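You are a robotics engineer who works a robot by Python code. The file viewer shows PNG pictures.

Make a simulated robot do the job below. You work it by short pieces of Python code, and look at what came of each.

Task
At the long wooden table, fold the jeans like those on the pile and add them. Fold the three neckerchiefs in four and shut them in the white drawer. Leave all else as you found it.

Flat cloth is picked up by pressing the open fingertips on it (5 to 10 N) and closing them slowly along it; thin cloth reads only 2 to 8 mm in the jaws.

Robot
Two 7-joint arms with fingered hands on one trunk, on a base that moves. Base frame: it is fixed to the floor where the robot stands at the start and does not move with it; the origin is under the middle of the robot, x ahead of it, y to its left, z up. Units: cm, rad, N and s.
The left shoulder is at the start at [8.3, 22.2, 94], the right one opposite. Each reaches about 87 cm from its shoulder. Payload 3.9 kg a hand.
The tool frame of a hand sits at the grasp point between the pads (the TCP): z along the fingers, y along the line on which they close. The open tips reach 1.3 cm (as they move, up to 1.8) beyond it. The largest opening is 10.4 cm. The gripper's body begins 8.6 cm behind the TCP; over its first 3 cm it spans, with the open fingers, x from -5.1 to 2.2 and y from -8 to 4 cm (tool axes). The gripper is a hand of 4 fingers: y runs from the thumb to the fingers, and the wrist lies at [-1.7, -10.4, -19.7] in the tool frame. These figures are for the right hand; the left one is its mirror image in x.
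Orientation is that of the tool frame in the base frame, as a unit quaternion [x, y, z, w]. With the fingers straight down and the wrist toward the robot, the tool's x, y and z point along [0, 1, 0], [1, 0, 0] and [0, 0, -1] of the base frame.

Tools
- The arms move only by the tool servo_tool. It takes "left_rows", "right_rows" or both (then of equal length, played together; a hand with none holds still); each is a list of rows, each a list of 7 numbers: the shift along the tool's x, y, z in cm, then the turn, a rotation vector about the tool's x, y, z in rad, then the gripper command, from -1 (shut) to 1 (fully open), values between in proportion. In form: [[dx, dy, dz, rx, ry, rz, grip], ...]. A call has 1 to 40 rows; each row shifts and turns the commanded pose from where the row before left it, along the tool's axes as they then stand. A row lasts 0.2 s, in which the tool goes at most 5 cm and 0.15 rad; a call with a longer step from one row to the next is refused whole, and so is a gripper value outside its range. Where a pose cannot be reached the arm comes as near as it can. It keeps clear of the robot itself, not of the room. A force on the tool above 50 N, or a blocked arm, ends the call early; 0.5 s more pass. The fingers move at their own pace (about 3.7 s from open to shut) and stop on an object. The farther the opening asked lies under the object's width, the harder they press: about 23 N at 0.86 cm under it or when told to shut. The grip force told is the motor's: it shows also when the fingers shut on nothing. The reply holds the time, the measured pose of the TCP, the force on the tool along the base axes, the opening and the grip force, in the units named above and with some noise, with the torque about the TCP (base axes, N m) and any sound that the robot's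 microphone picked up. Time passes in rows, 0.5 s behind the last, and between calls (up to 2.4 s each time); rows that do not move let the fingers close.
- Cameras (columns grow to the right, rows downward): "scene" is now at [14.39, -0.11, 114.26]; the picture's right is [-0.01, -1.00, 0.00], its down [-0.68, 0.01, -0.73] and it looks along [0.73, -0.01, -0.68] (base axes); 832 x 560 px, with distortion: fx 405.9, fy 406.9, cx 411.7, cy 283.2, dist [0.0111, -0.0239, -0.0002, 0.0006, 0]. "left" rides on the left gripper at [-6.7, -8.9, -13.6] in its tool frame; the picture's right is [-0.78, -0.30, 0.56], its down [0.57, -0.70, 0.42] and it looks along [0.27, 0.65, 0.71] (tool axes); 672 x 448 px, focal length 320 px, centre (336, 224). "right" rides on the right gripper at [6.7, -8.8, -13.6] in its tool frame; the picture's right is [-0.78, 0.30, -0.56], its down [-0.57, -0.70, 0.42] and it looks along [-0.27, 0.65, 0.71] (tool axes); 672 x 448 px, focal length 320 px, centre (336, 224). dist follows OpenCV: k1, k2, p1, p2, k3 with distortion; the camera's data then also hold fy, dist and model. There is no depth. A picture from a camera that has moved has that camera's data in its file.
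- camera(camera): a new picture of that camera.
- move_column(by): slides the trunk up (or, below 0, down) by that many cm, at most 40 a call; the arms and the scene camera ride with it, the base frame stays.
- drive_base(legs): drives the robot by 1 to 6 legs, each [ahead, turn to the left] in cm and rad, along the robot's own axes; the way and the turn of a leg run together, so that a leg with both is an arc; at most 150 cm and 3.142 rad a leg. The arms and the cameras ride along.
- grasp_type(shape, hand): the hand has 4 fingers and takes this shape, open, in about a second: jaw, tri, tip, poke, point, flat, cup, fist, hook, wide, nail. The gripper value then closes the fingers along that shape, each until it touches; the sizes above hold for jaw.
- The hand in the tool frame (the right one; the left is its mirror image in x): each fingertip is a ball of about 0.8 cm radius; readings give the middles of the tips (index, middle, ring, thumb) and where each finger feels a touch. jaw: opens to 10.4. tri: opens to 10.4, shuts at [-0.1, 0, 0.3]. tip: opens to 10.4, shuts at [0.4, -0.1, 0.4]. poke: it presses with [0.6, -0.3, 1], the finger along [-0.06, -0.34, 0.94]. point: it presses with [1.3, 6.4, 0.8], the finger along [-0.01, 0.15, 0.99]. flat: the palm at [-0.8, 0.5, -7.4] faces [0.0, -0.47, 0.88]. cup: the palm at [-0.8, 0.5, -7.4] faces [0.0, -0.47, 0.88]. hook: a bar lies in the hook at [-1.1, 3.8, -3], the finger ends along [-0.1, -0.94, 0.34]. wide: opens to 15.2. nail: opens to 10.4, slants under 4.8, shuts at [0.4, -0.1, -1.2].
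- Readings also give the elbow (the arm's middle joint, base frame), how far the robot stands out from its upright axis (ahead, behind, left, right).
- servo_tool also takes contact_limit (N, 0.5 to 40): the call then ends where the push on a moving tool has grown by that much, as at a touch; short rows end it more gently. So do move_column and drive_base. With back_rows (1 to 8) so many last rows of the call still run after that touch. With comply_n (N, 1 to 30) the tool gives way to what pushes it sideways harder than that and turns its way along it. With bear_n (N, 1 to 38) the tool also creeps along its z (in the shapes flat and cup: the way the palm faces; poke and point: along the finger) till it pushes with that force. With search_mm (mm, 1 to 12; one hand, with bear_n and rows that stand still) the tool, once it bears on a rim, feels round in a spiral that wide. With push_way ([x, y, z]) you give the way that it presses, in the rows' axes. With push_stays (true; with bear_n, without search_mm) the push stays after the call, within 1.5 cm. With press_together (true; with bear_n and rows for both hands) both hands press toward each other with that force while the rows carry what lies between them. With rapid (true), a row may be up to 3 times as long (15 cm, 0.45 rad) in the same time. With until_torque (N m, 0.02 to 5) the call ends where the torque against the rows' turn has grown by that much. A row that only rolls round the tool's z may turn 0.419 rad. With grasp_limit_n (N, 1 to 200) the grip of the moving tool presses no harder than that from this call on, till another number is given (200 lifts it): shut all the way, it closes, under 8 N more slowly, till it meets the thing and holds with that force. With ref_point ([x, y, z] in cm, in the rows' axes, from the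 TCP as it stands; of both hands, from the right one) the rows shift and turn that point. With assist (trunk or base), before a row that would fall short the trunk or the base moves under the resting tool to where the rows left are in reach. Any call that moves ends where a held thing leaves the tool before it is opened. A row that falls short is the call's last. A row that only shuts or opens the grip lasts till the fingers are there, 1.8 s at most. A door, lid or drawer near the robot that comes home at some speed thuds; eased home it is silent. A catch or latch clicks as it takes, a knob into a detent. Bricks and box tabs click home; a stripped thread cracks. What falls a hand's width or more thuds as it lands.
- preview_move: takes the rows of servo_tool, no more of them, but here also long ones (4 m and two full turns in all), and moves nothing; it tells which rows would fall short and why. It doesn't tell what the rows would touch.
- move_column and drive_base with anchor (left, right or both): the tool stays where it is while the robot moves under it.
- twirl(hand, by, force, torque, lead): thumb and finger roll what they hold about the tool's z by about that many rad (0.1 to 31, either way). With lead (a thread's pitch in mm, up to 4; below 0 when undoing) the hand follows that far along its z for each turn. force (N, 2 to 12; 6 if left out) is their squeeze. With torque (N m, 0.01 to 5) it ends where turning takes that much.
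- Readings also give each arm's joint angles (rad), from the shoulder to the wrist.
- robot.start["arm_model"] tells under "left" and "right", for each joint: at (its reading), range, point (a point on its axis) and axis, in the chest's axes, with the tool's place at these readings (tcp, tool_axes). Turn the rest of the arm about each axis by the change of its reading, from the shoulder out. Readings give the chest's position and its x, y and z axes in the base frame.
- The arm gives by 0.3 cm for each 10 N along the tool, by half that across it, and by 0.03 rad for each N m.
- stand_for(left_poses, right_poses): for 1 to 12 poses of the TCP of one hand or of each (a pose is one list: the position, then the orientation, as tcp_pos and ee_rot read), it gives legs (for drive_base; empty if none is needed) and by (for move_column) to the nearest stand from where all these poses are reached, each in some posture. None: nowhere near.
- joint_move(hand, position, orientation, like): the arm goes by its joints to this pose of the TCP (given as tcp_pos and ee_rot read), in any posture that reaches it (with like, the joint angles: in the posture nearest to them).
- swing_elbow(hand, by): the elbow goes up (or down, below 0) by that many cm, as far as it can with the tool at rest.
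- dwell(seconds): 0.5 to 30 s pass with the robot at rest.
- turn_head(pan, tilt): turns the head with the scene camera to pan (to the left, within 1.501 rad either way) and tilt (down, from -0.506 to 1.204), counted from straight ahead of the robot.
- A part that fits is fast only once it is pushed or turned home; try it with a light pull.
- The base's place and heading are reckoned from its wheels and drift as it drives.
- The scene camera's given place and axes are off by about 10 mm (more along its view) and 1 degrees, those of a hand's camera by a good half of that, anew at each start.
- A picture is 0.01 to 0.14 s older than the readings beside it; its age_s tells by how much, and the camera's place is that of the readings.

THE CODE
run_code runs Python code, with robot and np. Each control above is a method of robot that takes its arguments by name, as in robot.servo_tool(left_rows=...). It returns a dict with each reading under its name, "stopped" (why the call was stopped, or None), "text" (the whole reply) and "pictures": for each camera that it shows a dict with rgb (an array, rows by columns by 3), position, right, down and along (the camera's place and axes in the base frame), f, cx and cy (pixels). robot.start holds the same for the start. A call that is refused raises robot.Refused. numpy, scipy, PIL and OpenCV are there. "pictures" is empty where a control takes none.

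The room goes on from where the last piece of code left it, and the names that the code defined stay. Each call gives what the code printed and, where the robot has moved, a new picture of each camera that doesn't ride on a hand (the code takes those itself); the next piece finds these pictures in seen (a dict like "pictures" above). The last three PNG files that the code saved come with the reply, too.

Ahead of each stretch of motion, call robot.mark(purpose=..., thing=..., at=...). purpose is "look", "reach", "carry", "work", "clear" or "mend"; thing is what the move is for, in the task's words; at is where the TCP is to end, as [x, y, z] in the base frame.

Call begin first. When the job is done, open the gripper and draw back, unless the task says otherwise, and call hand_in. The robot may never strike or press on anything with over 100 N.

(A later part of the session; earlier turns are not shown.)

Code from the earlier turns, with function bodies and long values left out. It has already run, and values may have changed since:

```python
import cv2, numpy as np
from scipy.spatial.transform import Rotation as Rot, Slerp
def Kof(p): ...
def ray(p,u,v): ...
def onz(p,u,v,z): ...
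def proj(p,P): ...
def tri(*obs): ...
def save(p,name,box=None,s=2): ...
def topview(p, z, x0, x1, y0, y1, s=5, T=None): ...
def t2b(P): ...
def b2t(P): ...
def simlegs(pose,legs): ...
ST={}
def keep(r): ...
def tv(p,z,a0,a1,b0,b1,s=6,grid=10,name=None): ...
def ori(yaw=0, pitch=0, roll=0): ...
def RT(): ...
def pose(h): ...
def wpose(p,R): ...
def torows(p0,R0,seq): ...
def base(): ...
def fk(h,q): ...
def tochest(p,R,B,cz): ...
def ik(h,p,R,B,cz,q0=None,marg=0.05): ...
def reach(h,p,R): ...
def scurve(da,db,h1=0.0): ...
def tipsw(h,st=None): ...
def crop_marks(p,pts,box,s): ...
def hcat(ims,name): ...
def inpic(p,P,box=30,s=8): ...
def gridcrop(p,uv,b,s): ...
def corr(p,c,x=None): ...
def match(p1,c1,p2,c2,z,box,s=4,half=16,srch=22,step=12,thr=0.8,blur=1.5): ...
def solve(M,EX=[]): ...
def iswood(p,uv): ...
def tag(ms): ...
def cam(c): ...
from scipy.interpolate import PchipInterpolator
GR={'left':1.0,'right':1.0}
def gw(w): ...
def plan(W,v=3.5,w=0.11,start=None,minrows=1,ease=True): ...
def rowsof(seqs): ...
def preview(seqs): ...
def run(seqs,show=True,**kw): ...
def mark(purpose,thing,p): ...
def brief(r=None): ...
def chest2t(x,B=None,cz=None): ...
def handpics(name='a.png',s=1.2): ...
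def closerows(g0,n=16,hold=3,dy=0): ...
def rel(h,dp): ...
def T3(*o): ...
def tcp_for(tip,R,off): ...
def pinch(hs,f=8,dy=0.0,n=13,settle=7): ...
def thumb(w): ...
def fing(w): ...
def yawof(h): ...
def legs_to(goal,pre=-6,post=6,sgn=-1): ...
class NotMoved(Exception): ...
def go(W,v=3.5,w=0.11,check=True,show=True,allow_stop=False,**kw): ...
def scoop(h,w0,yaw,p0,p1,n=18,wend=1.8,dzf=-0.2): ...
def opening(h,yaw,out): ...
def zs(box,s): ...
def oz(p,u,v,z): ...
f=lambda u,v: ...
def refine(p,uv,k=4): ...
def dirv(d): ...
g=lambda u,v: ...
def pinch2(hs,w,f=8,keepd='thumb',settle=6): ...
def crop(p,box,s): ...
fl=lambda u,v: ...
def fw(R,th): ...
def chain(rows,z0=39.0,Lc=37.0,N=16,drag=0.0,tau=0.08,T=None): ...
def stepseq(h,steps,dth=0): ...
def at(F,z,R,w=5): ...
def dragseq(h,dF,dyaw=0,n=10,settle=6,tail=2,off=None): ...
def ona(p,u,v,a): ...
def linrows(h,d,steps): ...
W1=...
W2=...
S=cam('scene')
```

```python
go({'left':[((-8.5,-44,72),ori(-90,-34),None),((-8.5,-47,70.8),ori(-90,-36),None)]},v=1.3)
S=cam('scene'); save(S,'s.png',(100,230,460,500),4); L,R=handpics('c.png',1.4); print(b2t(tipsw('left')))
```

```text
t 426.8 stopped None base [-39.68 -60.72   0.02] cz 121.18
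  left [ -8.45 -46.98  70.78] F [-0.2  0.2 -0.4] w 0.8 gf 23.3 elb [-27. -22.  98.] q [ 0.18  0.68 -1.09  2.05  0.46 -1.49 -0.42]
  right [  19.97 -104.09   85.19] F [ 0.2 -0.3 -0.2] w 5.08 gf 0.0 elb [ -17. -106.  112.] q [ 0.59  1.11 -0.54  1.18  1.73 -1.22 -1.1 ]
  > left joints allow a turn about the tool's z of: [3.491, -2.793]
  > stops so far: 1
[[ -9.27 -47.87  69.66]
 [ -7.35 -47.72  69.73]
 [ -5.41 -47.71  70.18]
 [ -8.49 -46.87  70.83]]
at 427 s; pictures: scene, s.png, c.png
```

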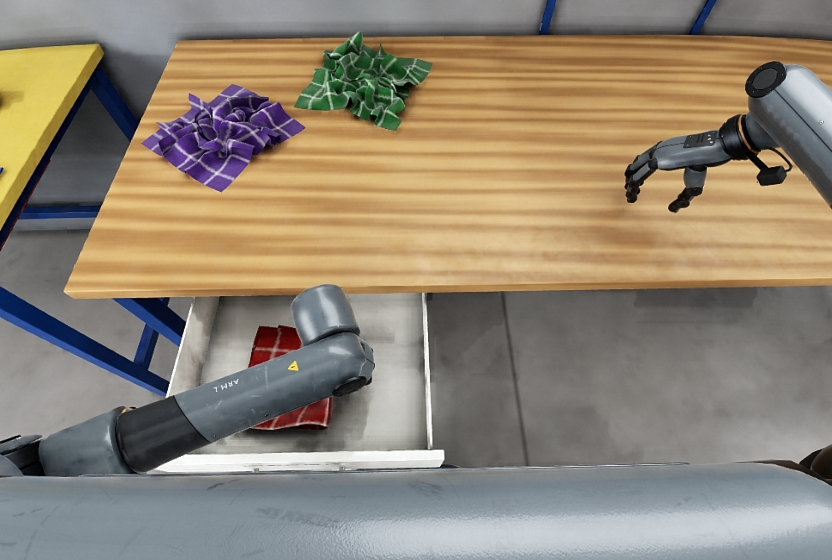

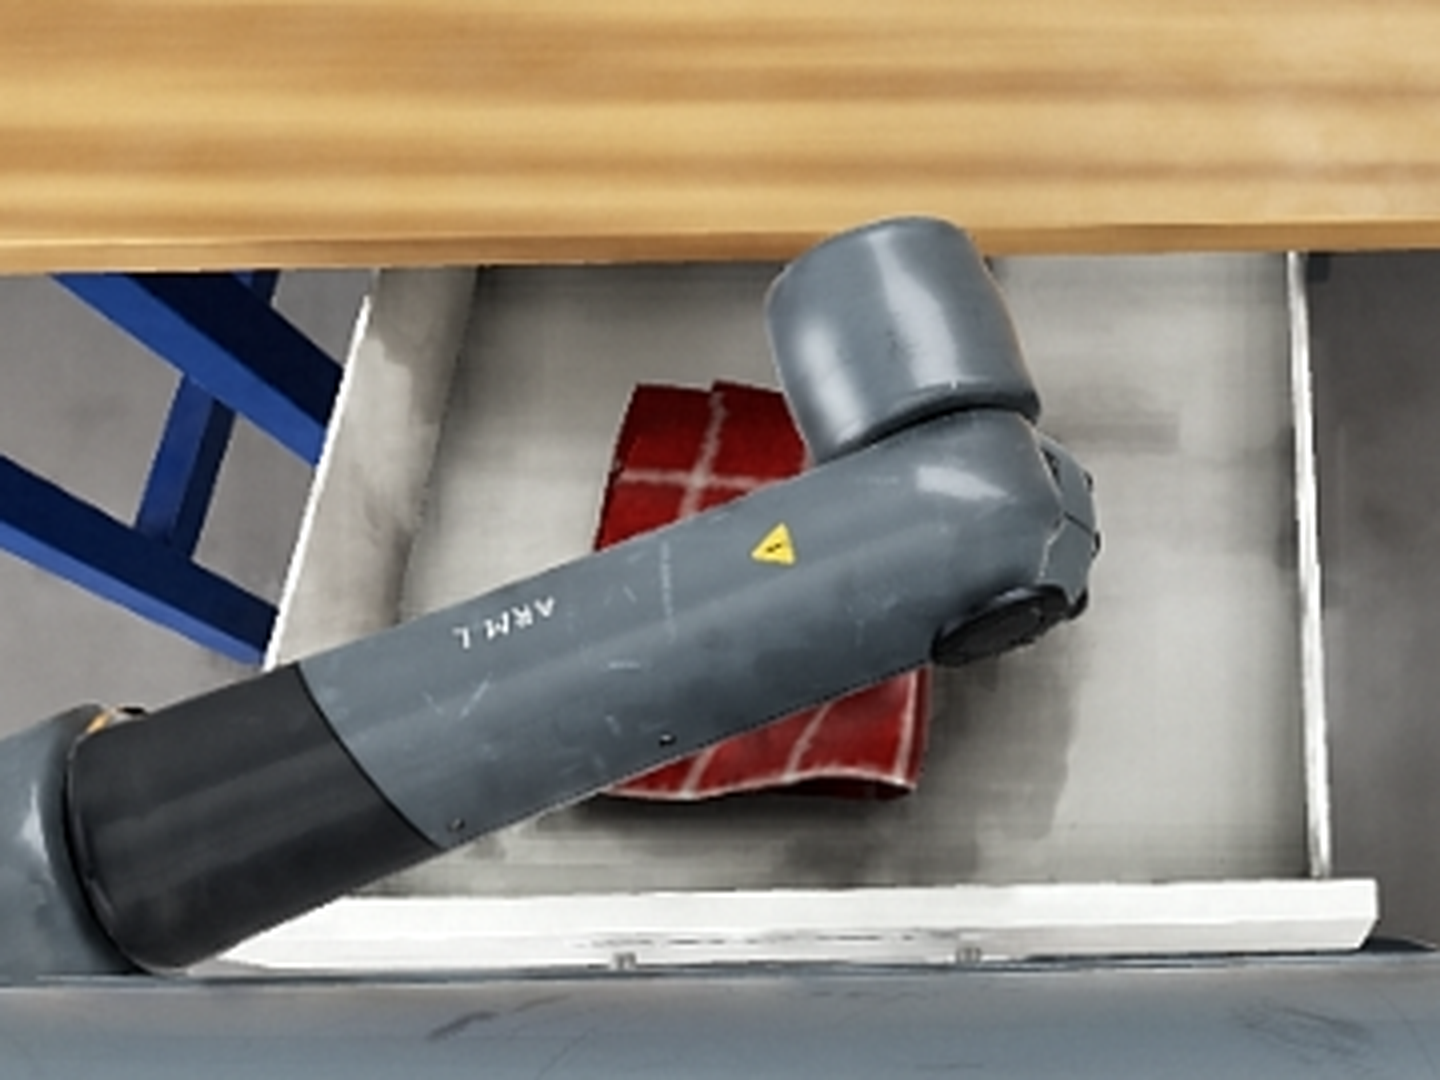

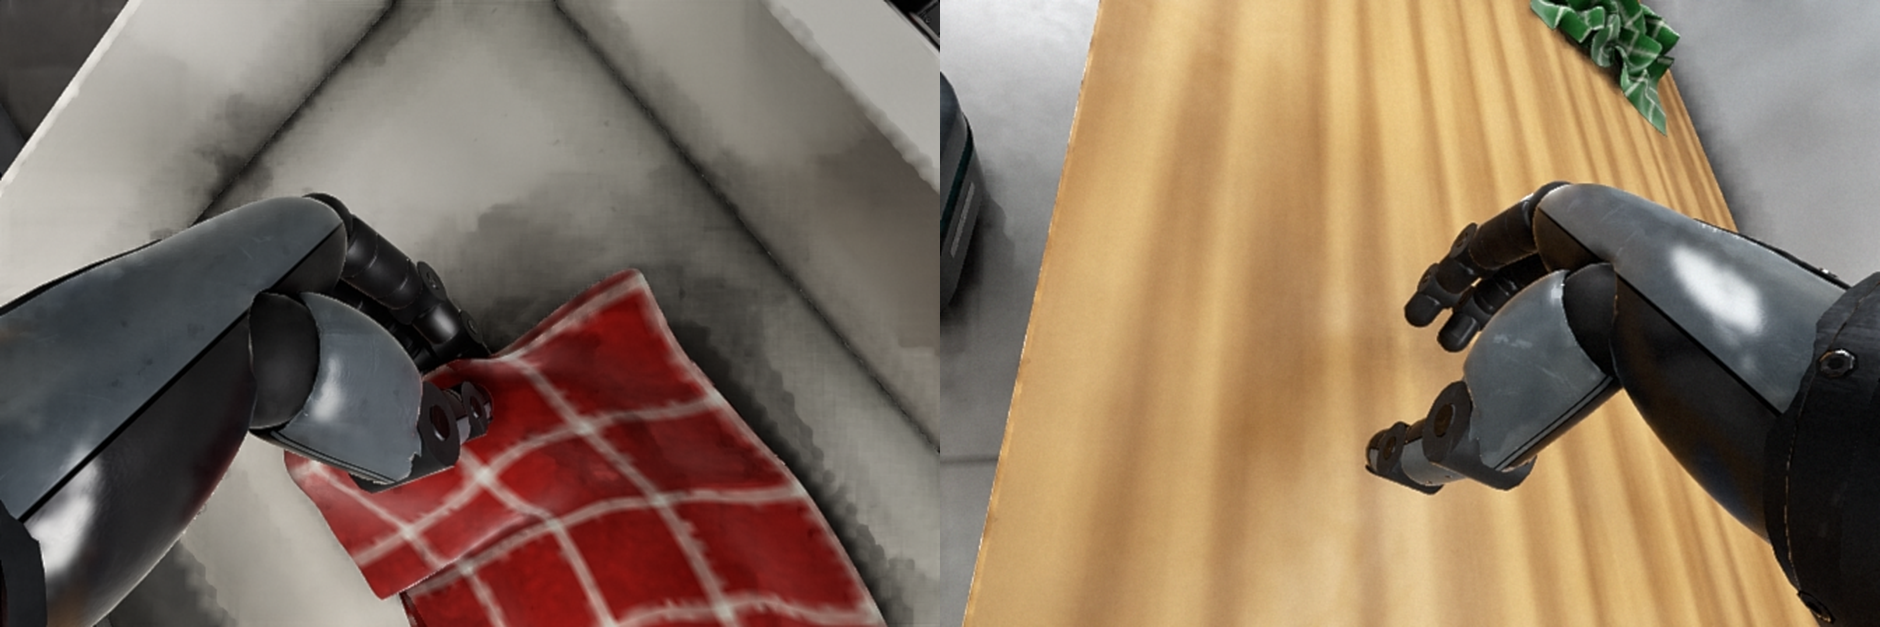

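```python
mark('clear','red neckerchief',(-8.5,-50,77))
go({'left':[((-8.5,-47.8,71.0),ori(-90,-25),gw(2.6)),((-8.5,-49.3,72),ori(-90,-14),gw(4.5)),((-8.5,-49,77),ori(-90,-8),gw(4.5))]},v=[0.8,1,1.8],allow_stop=True)
S=cam('scene'); save(S,'s.png',(100,230,460,500),4); L,R=handpics('c.png',1.4); tv(S,68.5,-25,10,-68,-18,18,5,'t.png')
```

```text
t 429.8 stopped None base [-39.68 -60.72   0.02] cz 121.19
  left [ -8.55 -49.03  77.09] F [-0.3  0.3 -0.3] w 4.4 gf 0.0 elb [-32. -17. 102.] q [ 0.    0.89 -0.78  2.32  0.87 -1.17 -0.62]
  right [  19.97 -104.06   85.2 ] F [ 0.3 -0.3 -0.1] w 5.08 gf 0.1 elb [ -17. -106.  112.] q [ 0.59  1.11 -0.54  1.18  1.73 -1.22 -1.1 ]
  > left joints allow a turn about the tool's z of: [4.189, -1.92]
  > stops so far: 1
at 430 s; pictures: scene, s.png, c.png, t.png
```

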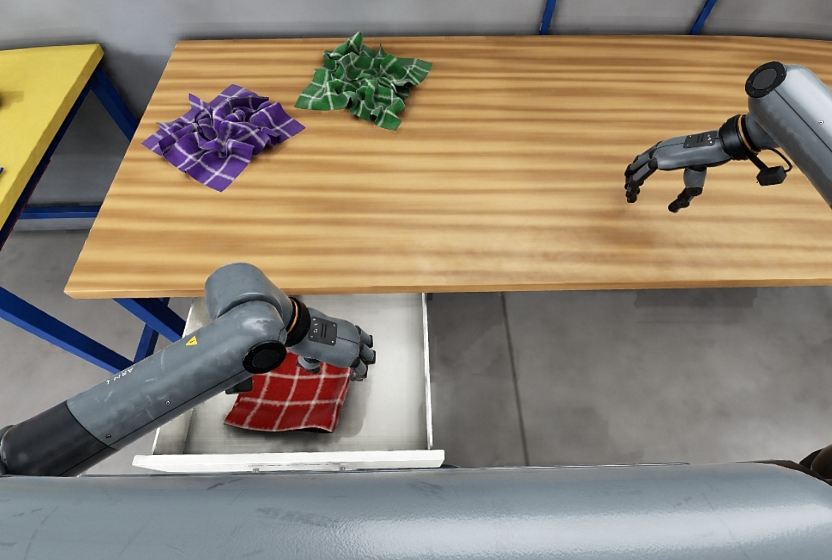

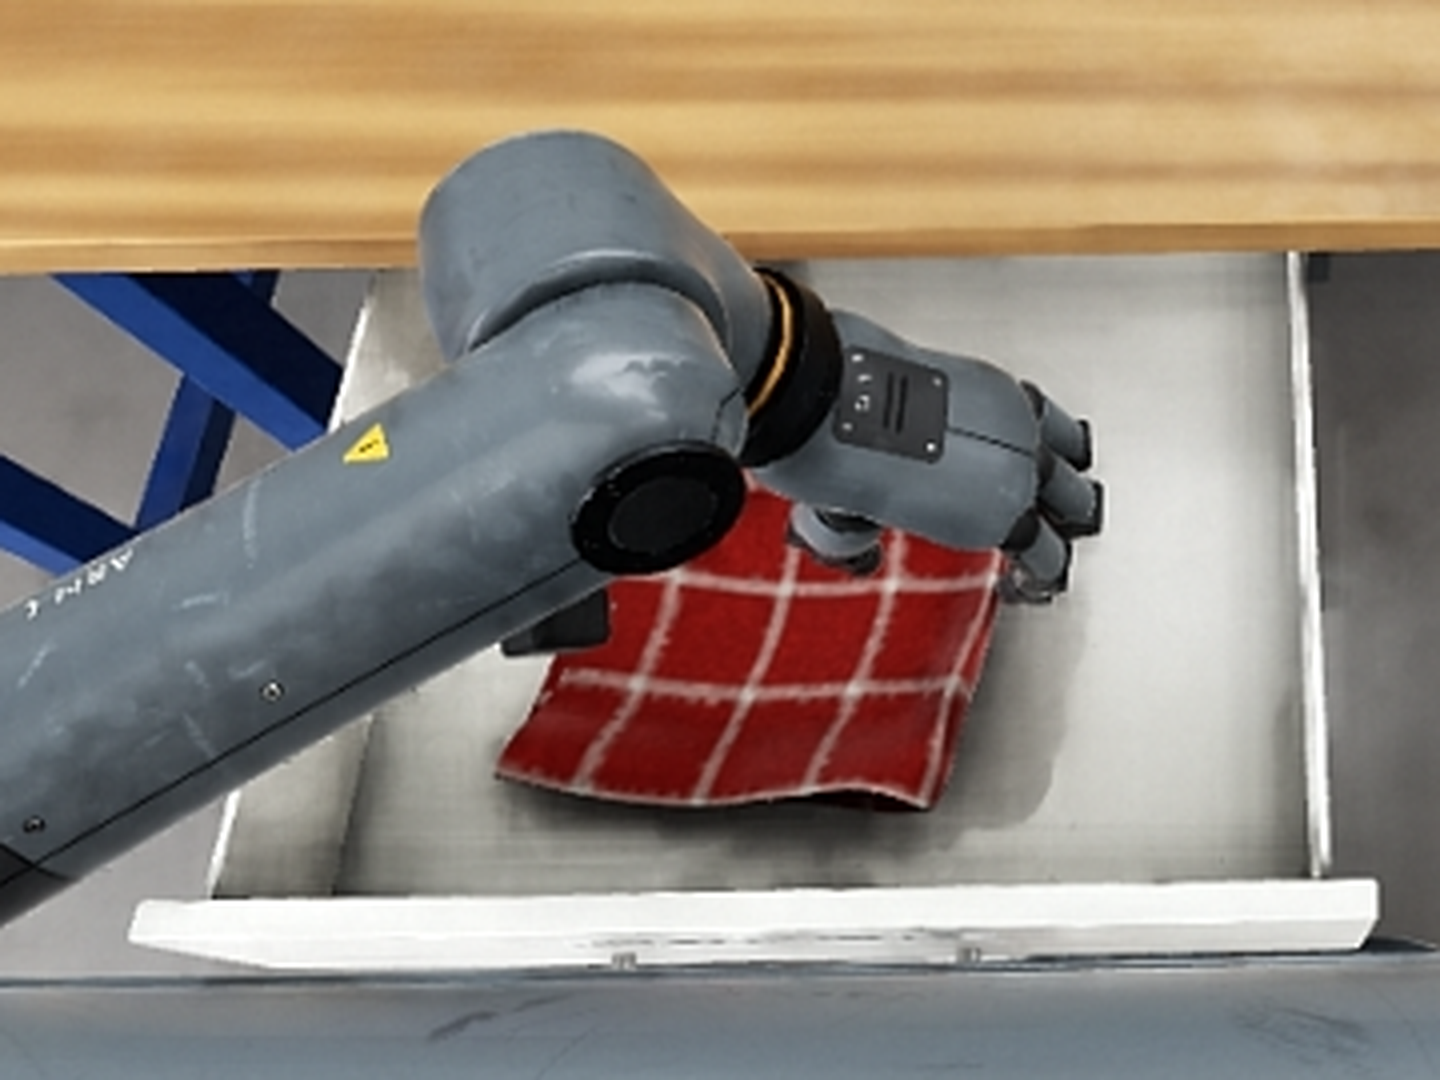

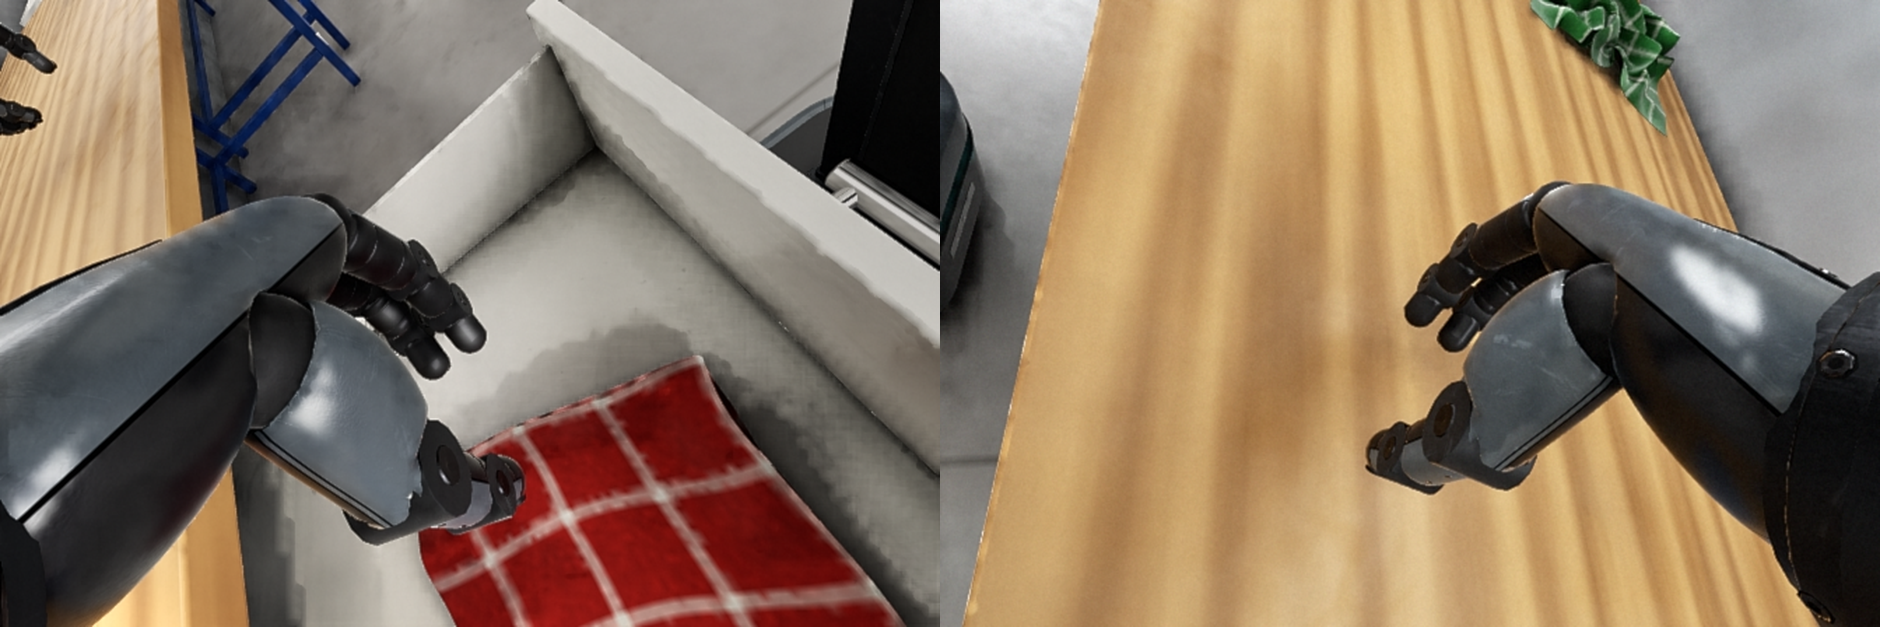

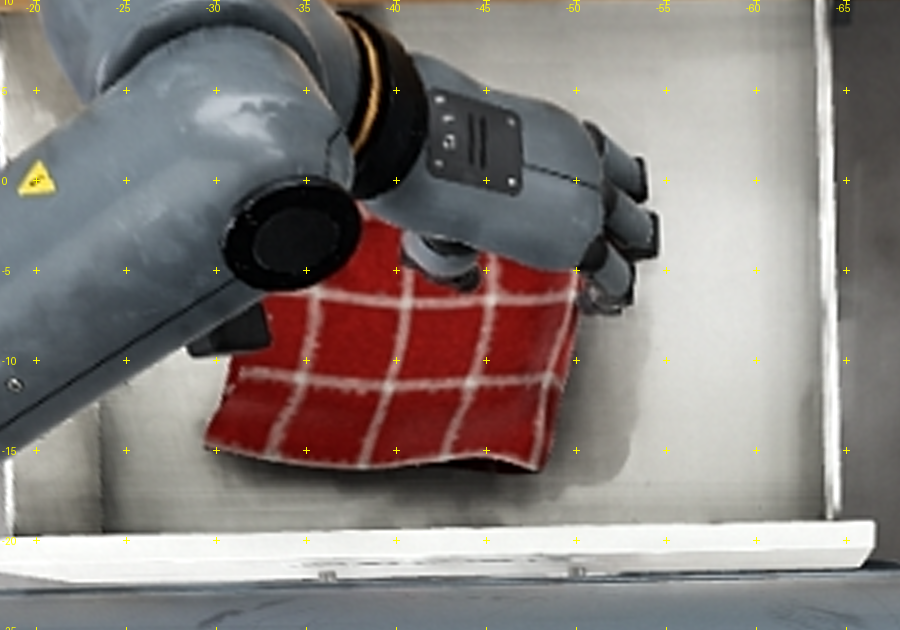

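```python
Rp=ori(-97,-15); F=np.array([-8.0,-39.5,0])
mark('carry','red neckerchief',(-8.5,-30,70.5))
go({'left':[(at(F+[0,-2,0],73,Rp,4.4),Rp,None),(at(F,70.3,Rp,4.4),Rp,None)]},v=[2.2,1.5],show=False)
seqs={'left':dragseq('left',(-0.6,6.8),8,n=8,settle=6,tail=1)}
t=preview(seqs); assert 'fall short' not in t, t
run(seqs,bear_n=4); print(b2t(tipsw('left')))
S=cam('scene'); L,R=handpics('c.png',1.4); tv(S,68.5,-25,10,-68,-18,18,5,'t.png')
```

```text
t 435.3 stopped None base [-39.68 -60.72   0.02] cz 121.15
  left [ -8.56 -29.22  69.21] F [-0.2  0.2  0. ] w 4.4 gf 0.0 elb [-35. -12. 108.] q [-0.17  1.17 -0.6   2.05  1.16 -0.94 -1.06]
  right [  19.96 -104.06   85.21] F [ 0.3 -0.1  0. ] w 5.08 gf 0.0 elb [ -17. -106.  112.] q [ 0.59  1.11 -0.54  1.18  1.73 -1.22 -1.1 ]
  > left joints allow a turn about the tool's z of: [3.491, -1.745]
  > stops so far: 1
[[ -9.47 -31.98  68.1 ]
 [ -7.35 -32.01  68.14]
 [ -5.3  -32.08  68.49]
 [ -8.6  -26.14  69.69]]
at 435 s; pictures: scene, c.png, t.png
```

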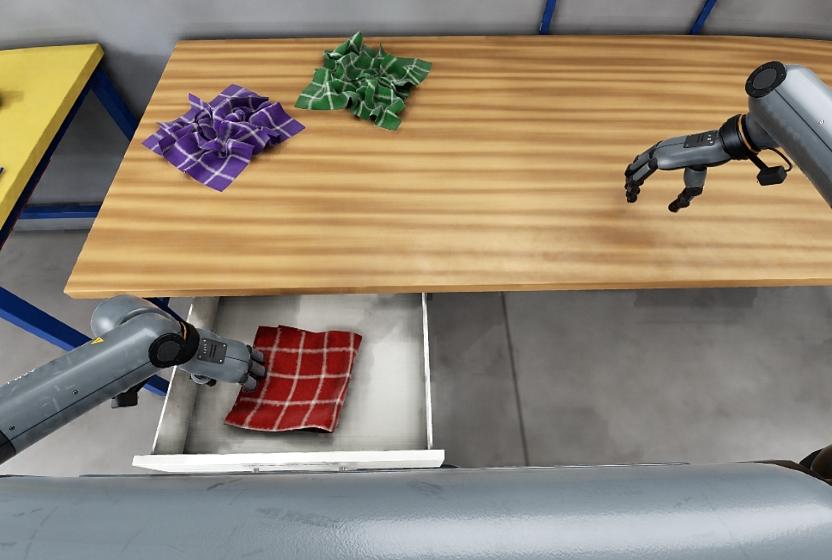

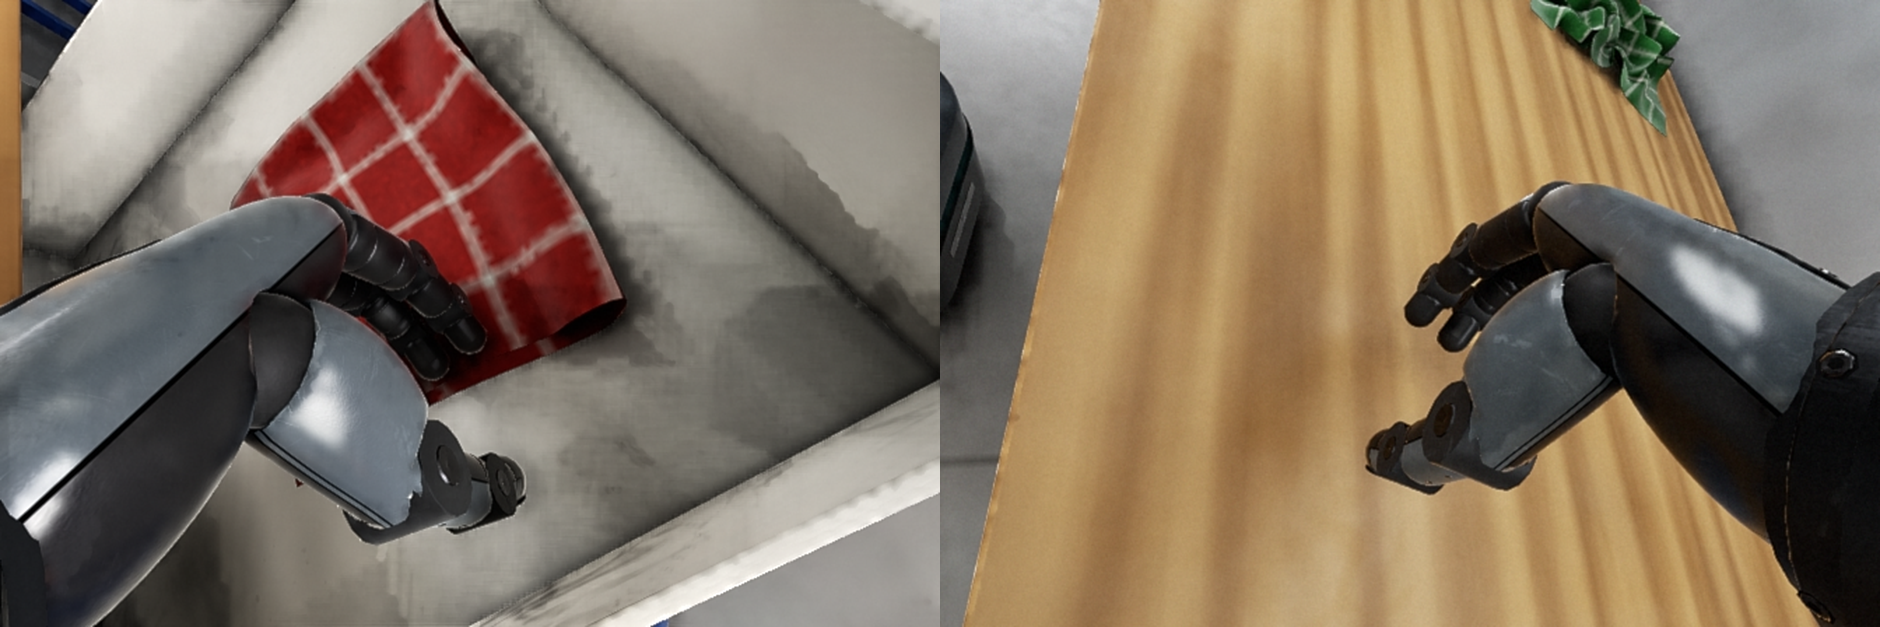

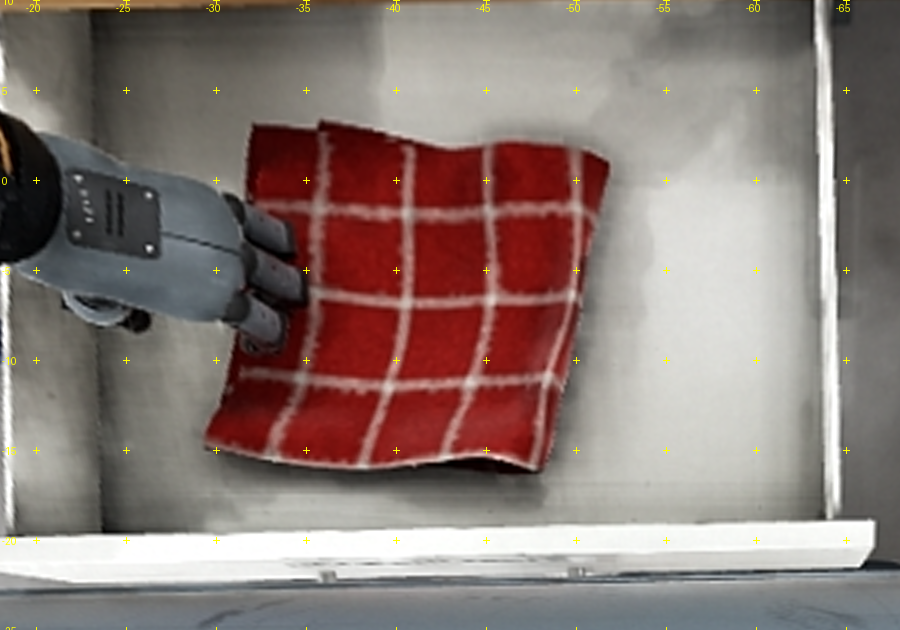

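```python
def tvpx(S,x,y,z,a1,b1,s): return proj(S,t2b(np.array([a1-y/s,b1-x/s,z])))[0]
for l,t_ in [((625,298),(205,445)),((490,280),(304,379)),((453,196),(389,385)),((407,133),(468,382)),((343,178),(491,299))]:
    print(T3((L,*g(*l)),(S,*tvpx(S,*t_,68.5,10,-18,18))))
print(b2t(L['position']))
# floor/wall junction lines from the hand camera
for uv in [(545,8),(700,158),(925,360)]: print('front foot',ona(L,*g(*uv),-20.4))
```

```text
(array([-15.08, -29.64,  69.19]), [0.24, 0.24])
(array([-10.93, -34.42,  67.2 ]), [0.18, 0.18])
(array([-11.42, -39.31,  67.5 ]), [0.26, 0.26])
(array([-11.29, -43.93,  68.2 ]), [0.14, 0.14])
(array([ -6.61, -45.17,  67.84]), [0.19, 0.19])
[-15.03 -24.6   84.54]
front foot [-20.4  -44.67  67.54]
front foot [-20.4  -32.91  67.84]
front foot [-20.4  -23.86  68.88]
at 435 s; pictures: none, as the robot has not moved
```

```python
Rp=ori(-97,-18); F=np.array([-8.0,-37.0,0])
mark('carry','red neckerchief',(-8.5,-28,68.5))
go({'left':[(at(F+[0,2.8,0],69.2,Rp,3.4),Rp,gw(3.4)),(at(F+[0,0.3,0],69.0,Rp,2.6),Rp,gw(2.6)),(at(F,67.9,Rp,2.6),Rp,gw(2.6))]},v=1.2,show=False)
p0,R0=pose('left')
keep(robot.servo_tool(left_rows=[[0,0,0,0,0,0,GR['left']]]*5,bear_n=5,push_stays=True)); brief(); print(b2t(tipsw('left')))
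if RT().inv().apply(ST['left_contact_force'])[2]>2:
    seqs={'left':dragseq('left',(-0.6,7.0),8,n=8,settle=0,tail=1)}
    run(seqs,bear_n=4); print(b2t(tipsw('left')))
S=cam('scene'); L,R=handpics('c.png',1.4); tv(S,67.3,-25,10,-68,-18,18,5,'t.png')
```

```text
t 438.6 stopped None base [-39.68 -60.72   0.02] cz 121.16
  left [ -7.73 -35.2   68.72] F [-0.7 -0.   5.4] w 2.55 gf 0.1 elb [-33. -14. 105.] q [-0.03  1.04 -0.75  2.06  1.   -1.07 -1.  ]
  right [  19.94 -104.09   85.2 ] F [ 0.3 -0.1 -0.1] w 5.08 gf 0.0 elb [ -17. -106.  112.] q [ 0.59  1.11 -0.54  1.18  1.73 -1.22 -1.1 ]
  > left_mean force: [-0.25, -0.42, 3.63]
  > left_still pressing with: 5
  > right_mean force: [0.35, 0.01, -0.13]
  > left joints allow a turn about the tool's z of: [3.491, -1.745]
  > stops so far: 1
[[ -8.7  -36.74  67.69]
 [ -6.76 -37.15  67.78]
 [ -4.87 -37.58  68.09]
 [ -7.46 -33.03  69.1 ]]
t 440.9 stopped None base [-39.68 -60.72   0.02] cz 121.16
  left [ -8.56 -28.15  68.74] F [-0.2 -0.9  4. ] w 2.55 gf 0.0 elb [-35. -12. 108.] q [-0.14  1.18 -0.63  2.03  1.13 -0.96 -1.05]
  right [  19.94 -104.11   85.2 ] F [ 0.4 -0.2 -0.1] w 5.08 gf 0.1 elb [ -17. -106.  112.] q [ 0.59  1.11 -0.54  1.18  1.73 -1.22 -1.1 ]
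  > left joints allow a turn about the tool's z of: [3.491, -1.745]
  > stops so far: 1
[[ -9.33 -29.8   67.71]
 [ -7.48 -29.88  67.78]
 [ -5.42 -30.13  68.11]
 [ -8.59 -25.96  69.12]]
at 441 s; pictures: scene, c.png, t.png
```

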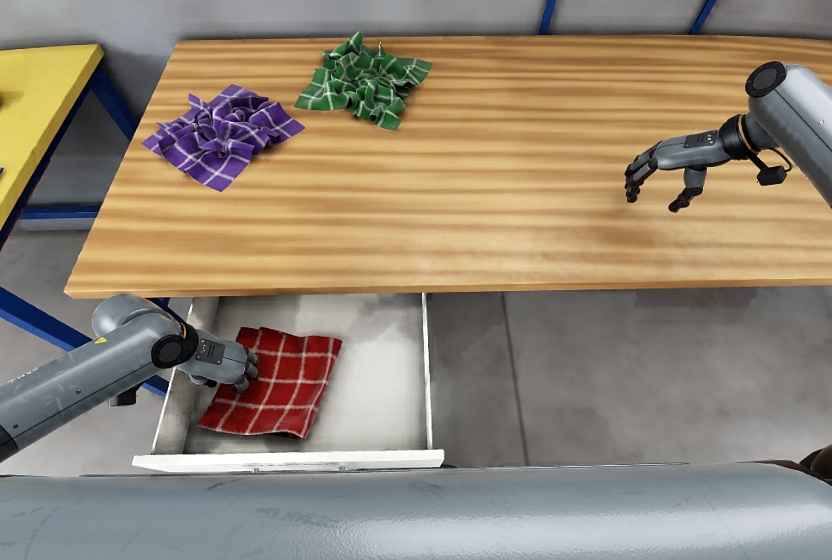

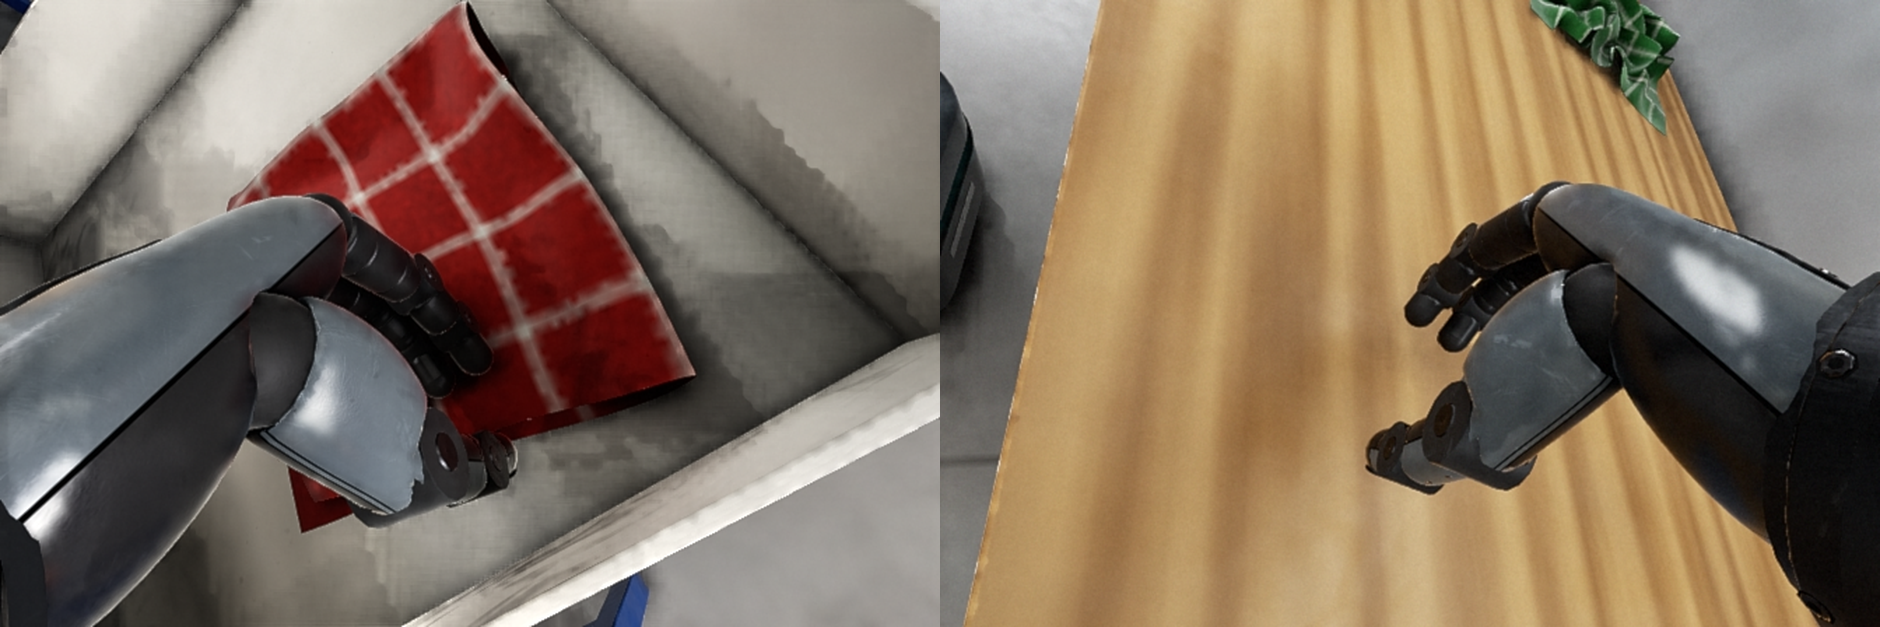

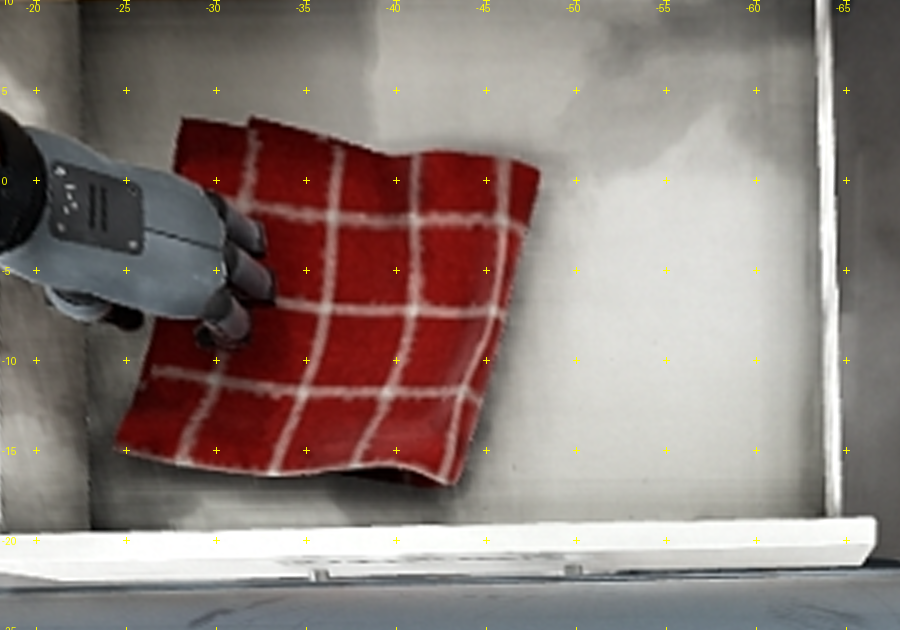

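```python
print('drawer back corner',oz(L,*g(45,255),66.8),oz(L,*g(0,240),66.8))
mark('reach','green neckerchief',(44,-58,81.5))
pl,Rl=pose('left')
Wl=[(pl+[0,-1,4],ori(-88,-12),gw(3.5)),((-6,-31,84),ori(-70,0),gw(4.5)),((6,-34,90),ori(-40,0),gw(5))]
Wr=[((22,-98,88),ori(58,-5),None),((27,-80,89),ori(40,-5),None),((32,-63,88),ori(20,-5),gw(4.5))]
go({'left':Wl,'right':Wr},v=[2.5,3.5,3.5],show=False)
keep(robot.drive_base(legs=[[10.5,0]])); brief()
S=cam('scene'); L,R=handpics('c.png',1.4); tv(S,80.3,25,80,-85,-20,14,5,'t.png')
```

```text
drawer back corner [ 22.42 -61.67  66.8 ] [ 30.03 -69.84  66.8 ]
t 446.2 stopped None base [-29.47 -60.41   0.03] cz 121.17
  left [ 16.21 -33.78  89.87] F [-0.2 -0.  -0.2] w 4.85 gf 0.1 elb [-22. -10. 114.] q [-0.04  1.36 -0.3   2.3   1.14 -0.82  0.05]
  right [ 42.31 -62.72  88.06] F [0.1 0.1 0.3] w 4.6 gf 0.0 elb [  5. -86. 109.] q [ 1.01  0.41 -0.94  1.14  0.76 -1.06  0.54]
  > stops so far: 1
at 446 s; pictures: scene, c.png, t.png
```

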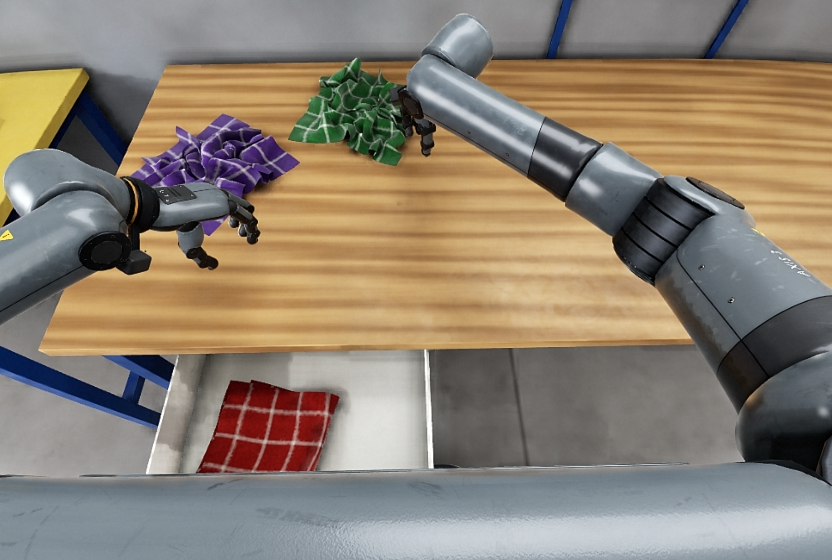

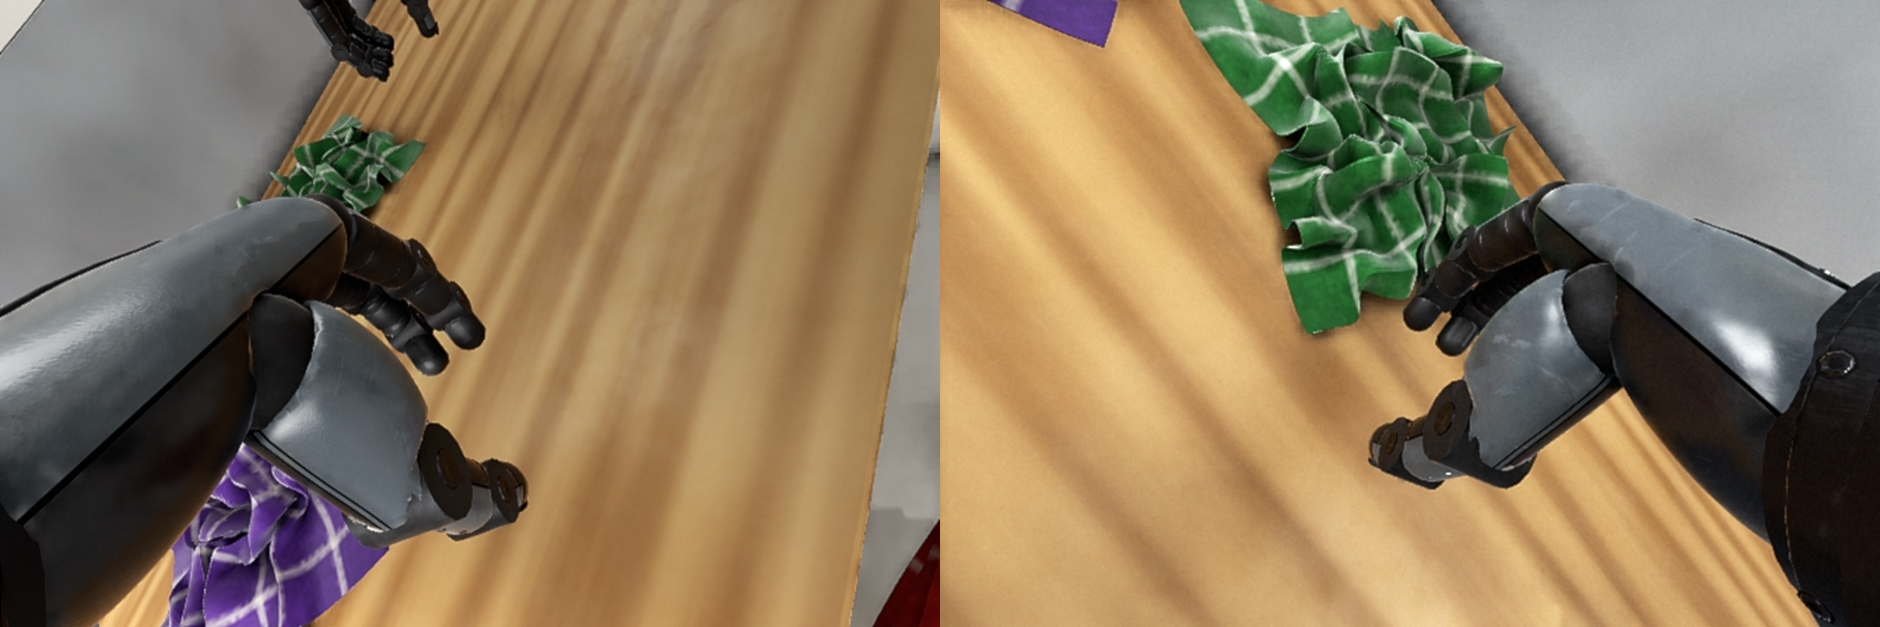

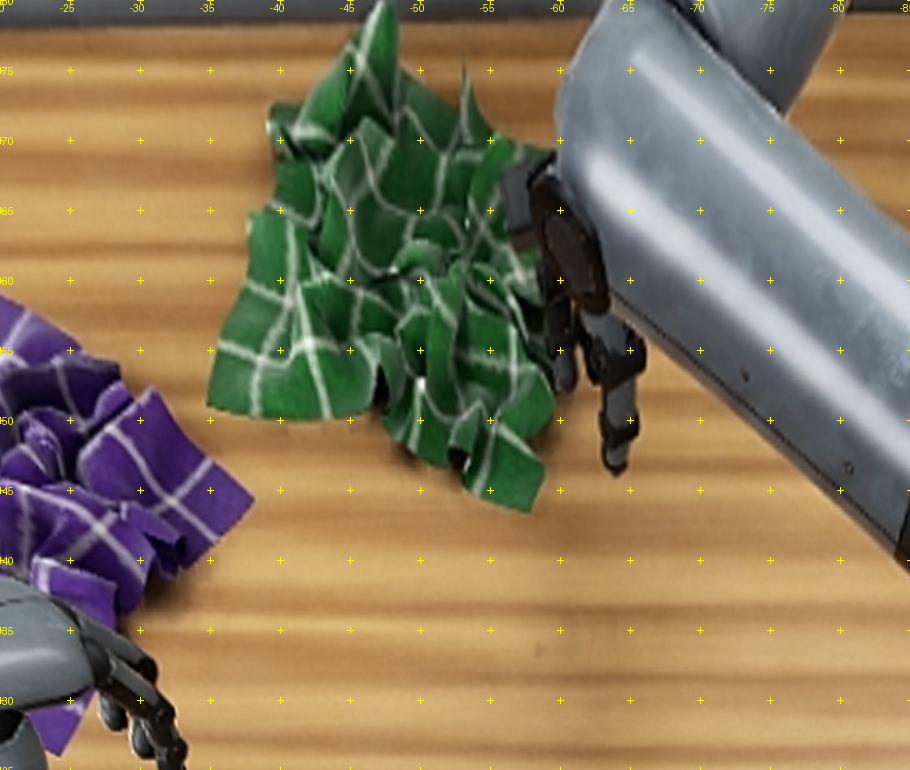

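```python
for uv in [(1305,333),(1360,315),(1350,258),(1283,270)]: print(oz(R,*f(*uv),80.3))
Rp=ori(-2,-6); F=np.array([46.0,-56.4,0]); w=4.5
go({'right':[(at(F+[-0.3,-0.8,0],84,Rp,w),Rp,None),(at(F,81.5,Rp,w),Rp,None)]},v=[2,1.3],show=False)
keep(robot.servo_tool(right_rows=[[0,0,0,0,0,0,GR['right']]]*5,bear_n=6,push_stays=True)); brief(); print(b2t(tipsw('right')))
def pathseq(h,pts,v=1.6,settle=0,tail=1):
    # pts: [(a,b,yaw)] of the fingertips, height kept
    p,R0=pose(h); off=fing(ST[h+'_gripper_width']); F0=p+R0.apply(off); y0=yawof(h)
    return F0,off,R0,y0
def multidrag(D,v=1.6,settle=0,tail=1):
    P={};info={}
    for h,pts in D.items():
        p,R0=pose(h); off=fing(ST[h+'_gripper_width']); F0=p+R0.apply(off)
        P[h]=np.array([[F0[0],F0[1],0]]+[list(q) for q in pts],float); info[h]=(p,R0,off,F0[2])
    n=len(P[h]); T=[0]
    for i in range(1,n): T.append(T[-1]+max(max(np.linalg.norm(P[h][i,:2]-P[h][i-1,:2])/v,abs(P[h][i,2]-P[h][i-1,2])/4.5) for h in P))
    N=int(np.ceil(T[-1]))+1; wt=np.ones(N); wt[0]=wt[-1]=0.5; ts=np.minimum(np.cumsum(wt)/wt.sum()*T[-1],T[-1]); out={}
    for h in P:
        p,R0,off,z=info[h]; Q=PchipInterpolator(T,P[h])(ts) if n>2 else np.array([P[h][0]+(P[h][1]-P[h][0])*t/T[-1] for t in ts]); s=[(p,R0,GR[h])]*settle
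        for q in Q:
            Rr=Rot.from_euler('z',q[2],degrees=True)*R0; s.append((np.array([q[0],q[1],z])-Rr.apply(off),Rr,GR[h]))
        out[h]=s+[s[-1]]*tail
    return out
if RT().inv().apply(ST['right_contact_force'])[2]>2:
    seqs=multidrag({'right':[(44,-63,3),(39.5,-70,8)]},v=1.3)
    t=preview(seqs); assert 'fall short' not in t,t
    mark('work','green neckerchief',seqs['right'][-1][0]); run(seqs,bear_n=6)
S=cam('scene'); L,R=handpics('c.png',1.4); tv(S,80.3,15,80,-95,-20,12,5,'t.png')
```

```text
[ 43.41 -57.82  80.3 ]
[ 47.06 -58.85  80.3 ]
[ 49.13 -55.57  80.3 ]
[ 44.77 -54.16  80.3 ]
t 449.3 stopped None base [-29.47 -60.41   0.03] cz 121.18
  left [ 16.24 -33.77  89.83] F [-0.4  0.2 -0.2] w 4.85 gf 0.1 elb [-22. -10. 114.] q [-0.05  1.36 -0.3   2.3   1.14 -0.82  0.05]
  right [ 43.08 -56.22  81.62] F [ 0.7 -0.5  4.5] w 4.6 gf 0.2 elb [  5. -75. 109.] q [ 1.12  0.02 -1.04  0.59  0.56 -0.97  0.98]
  > left_mean force: [-0.41, 0.13, -0.16]
  > right_mean force: [0.62, -0.12, 1.85]
  > right_still pressing with: 6
  > right joints allow a turn about the tool's z of: [0.175, -0.698]
  > stops so far: 1
[[ 46.22 -55.29  80.91]
 [ 46.04 -57.35  80.94]
 [ 46.04 -59.57  81.34]
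 [ 39.93 -56.09  81.63]]
t 452.5 stopped None base [-29.47 -60.41   0.03] cz 121.17
  left [ 16.23 -33.74  89.82] F [-0.5  0.2  0. ] w 4.85 gf 0.0 elb [-22. -10. 114.] q [-0.05  1.36 -0.3   2.3   1.14 -0.82  0.05]
  right [ 36.52 -70.22  81.47] F [1.6 0.8 5.3] w 4.5 gf 0.0 elb [ -0. -93. 104.] q [ 0.71  0.56 -0.9   1.44  0.5  -1.11  0.84]
  > right joints allow a turn about the tool's z of: [1.571, -1.396]
  > stops so far: 1
at 453 s; pictures: scene, c.png, t.png
```

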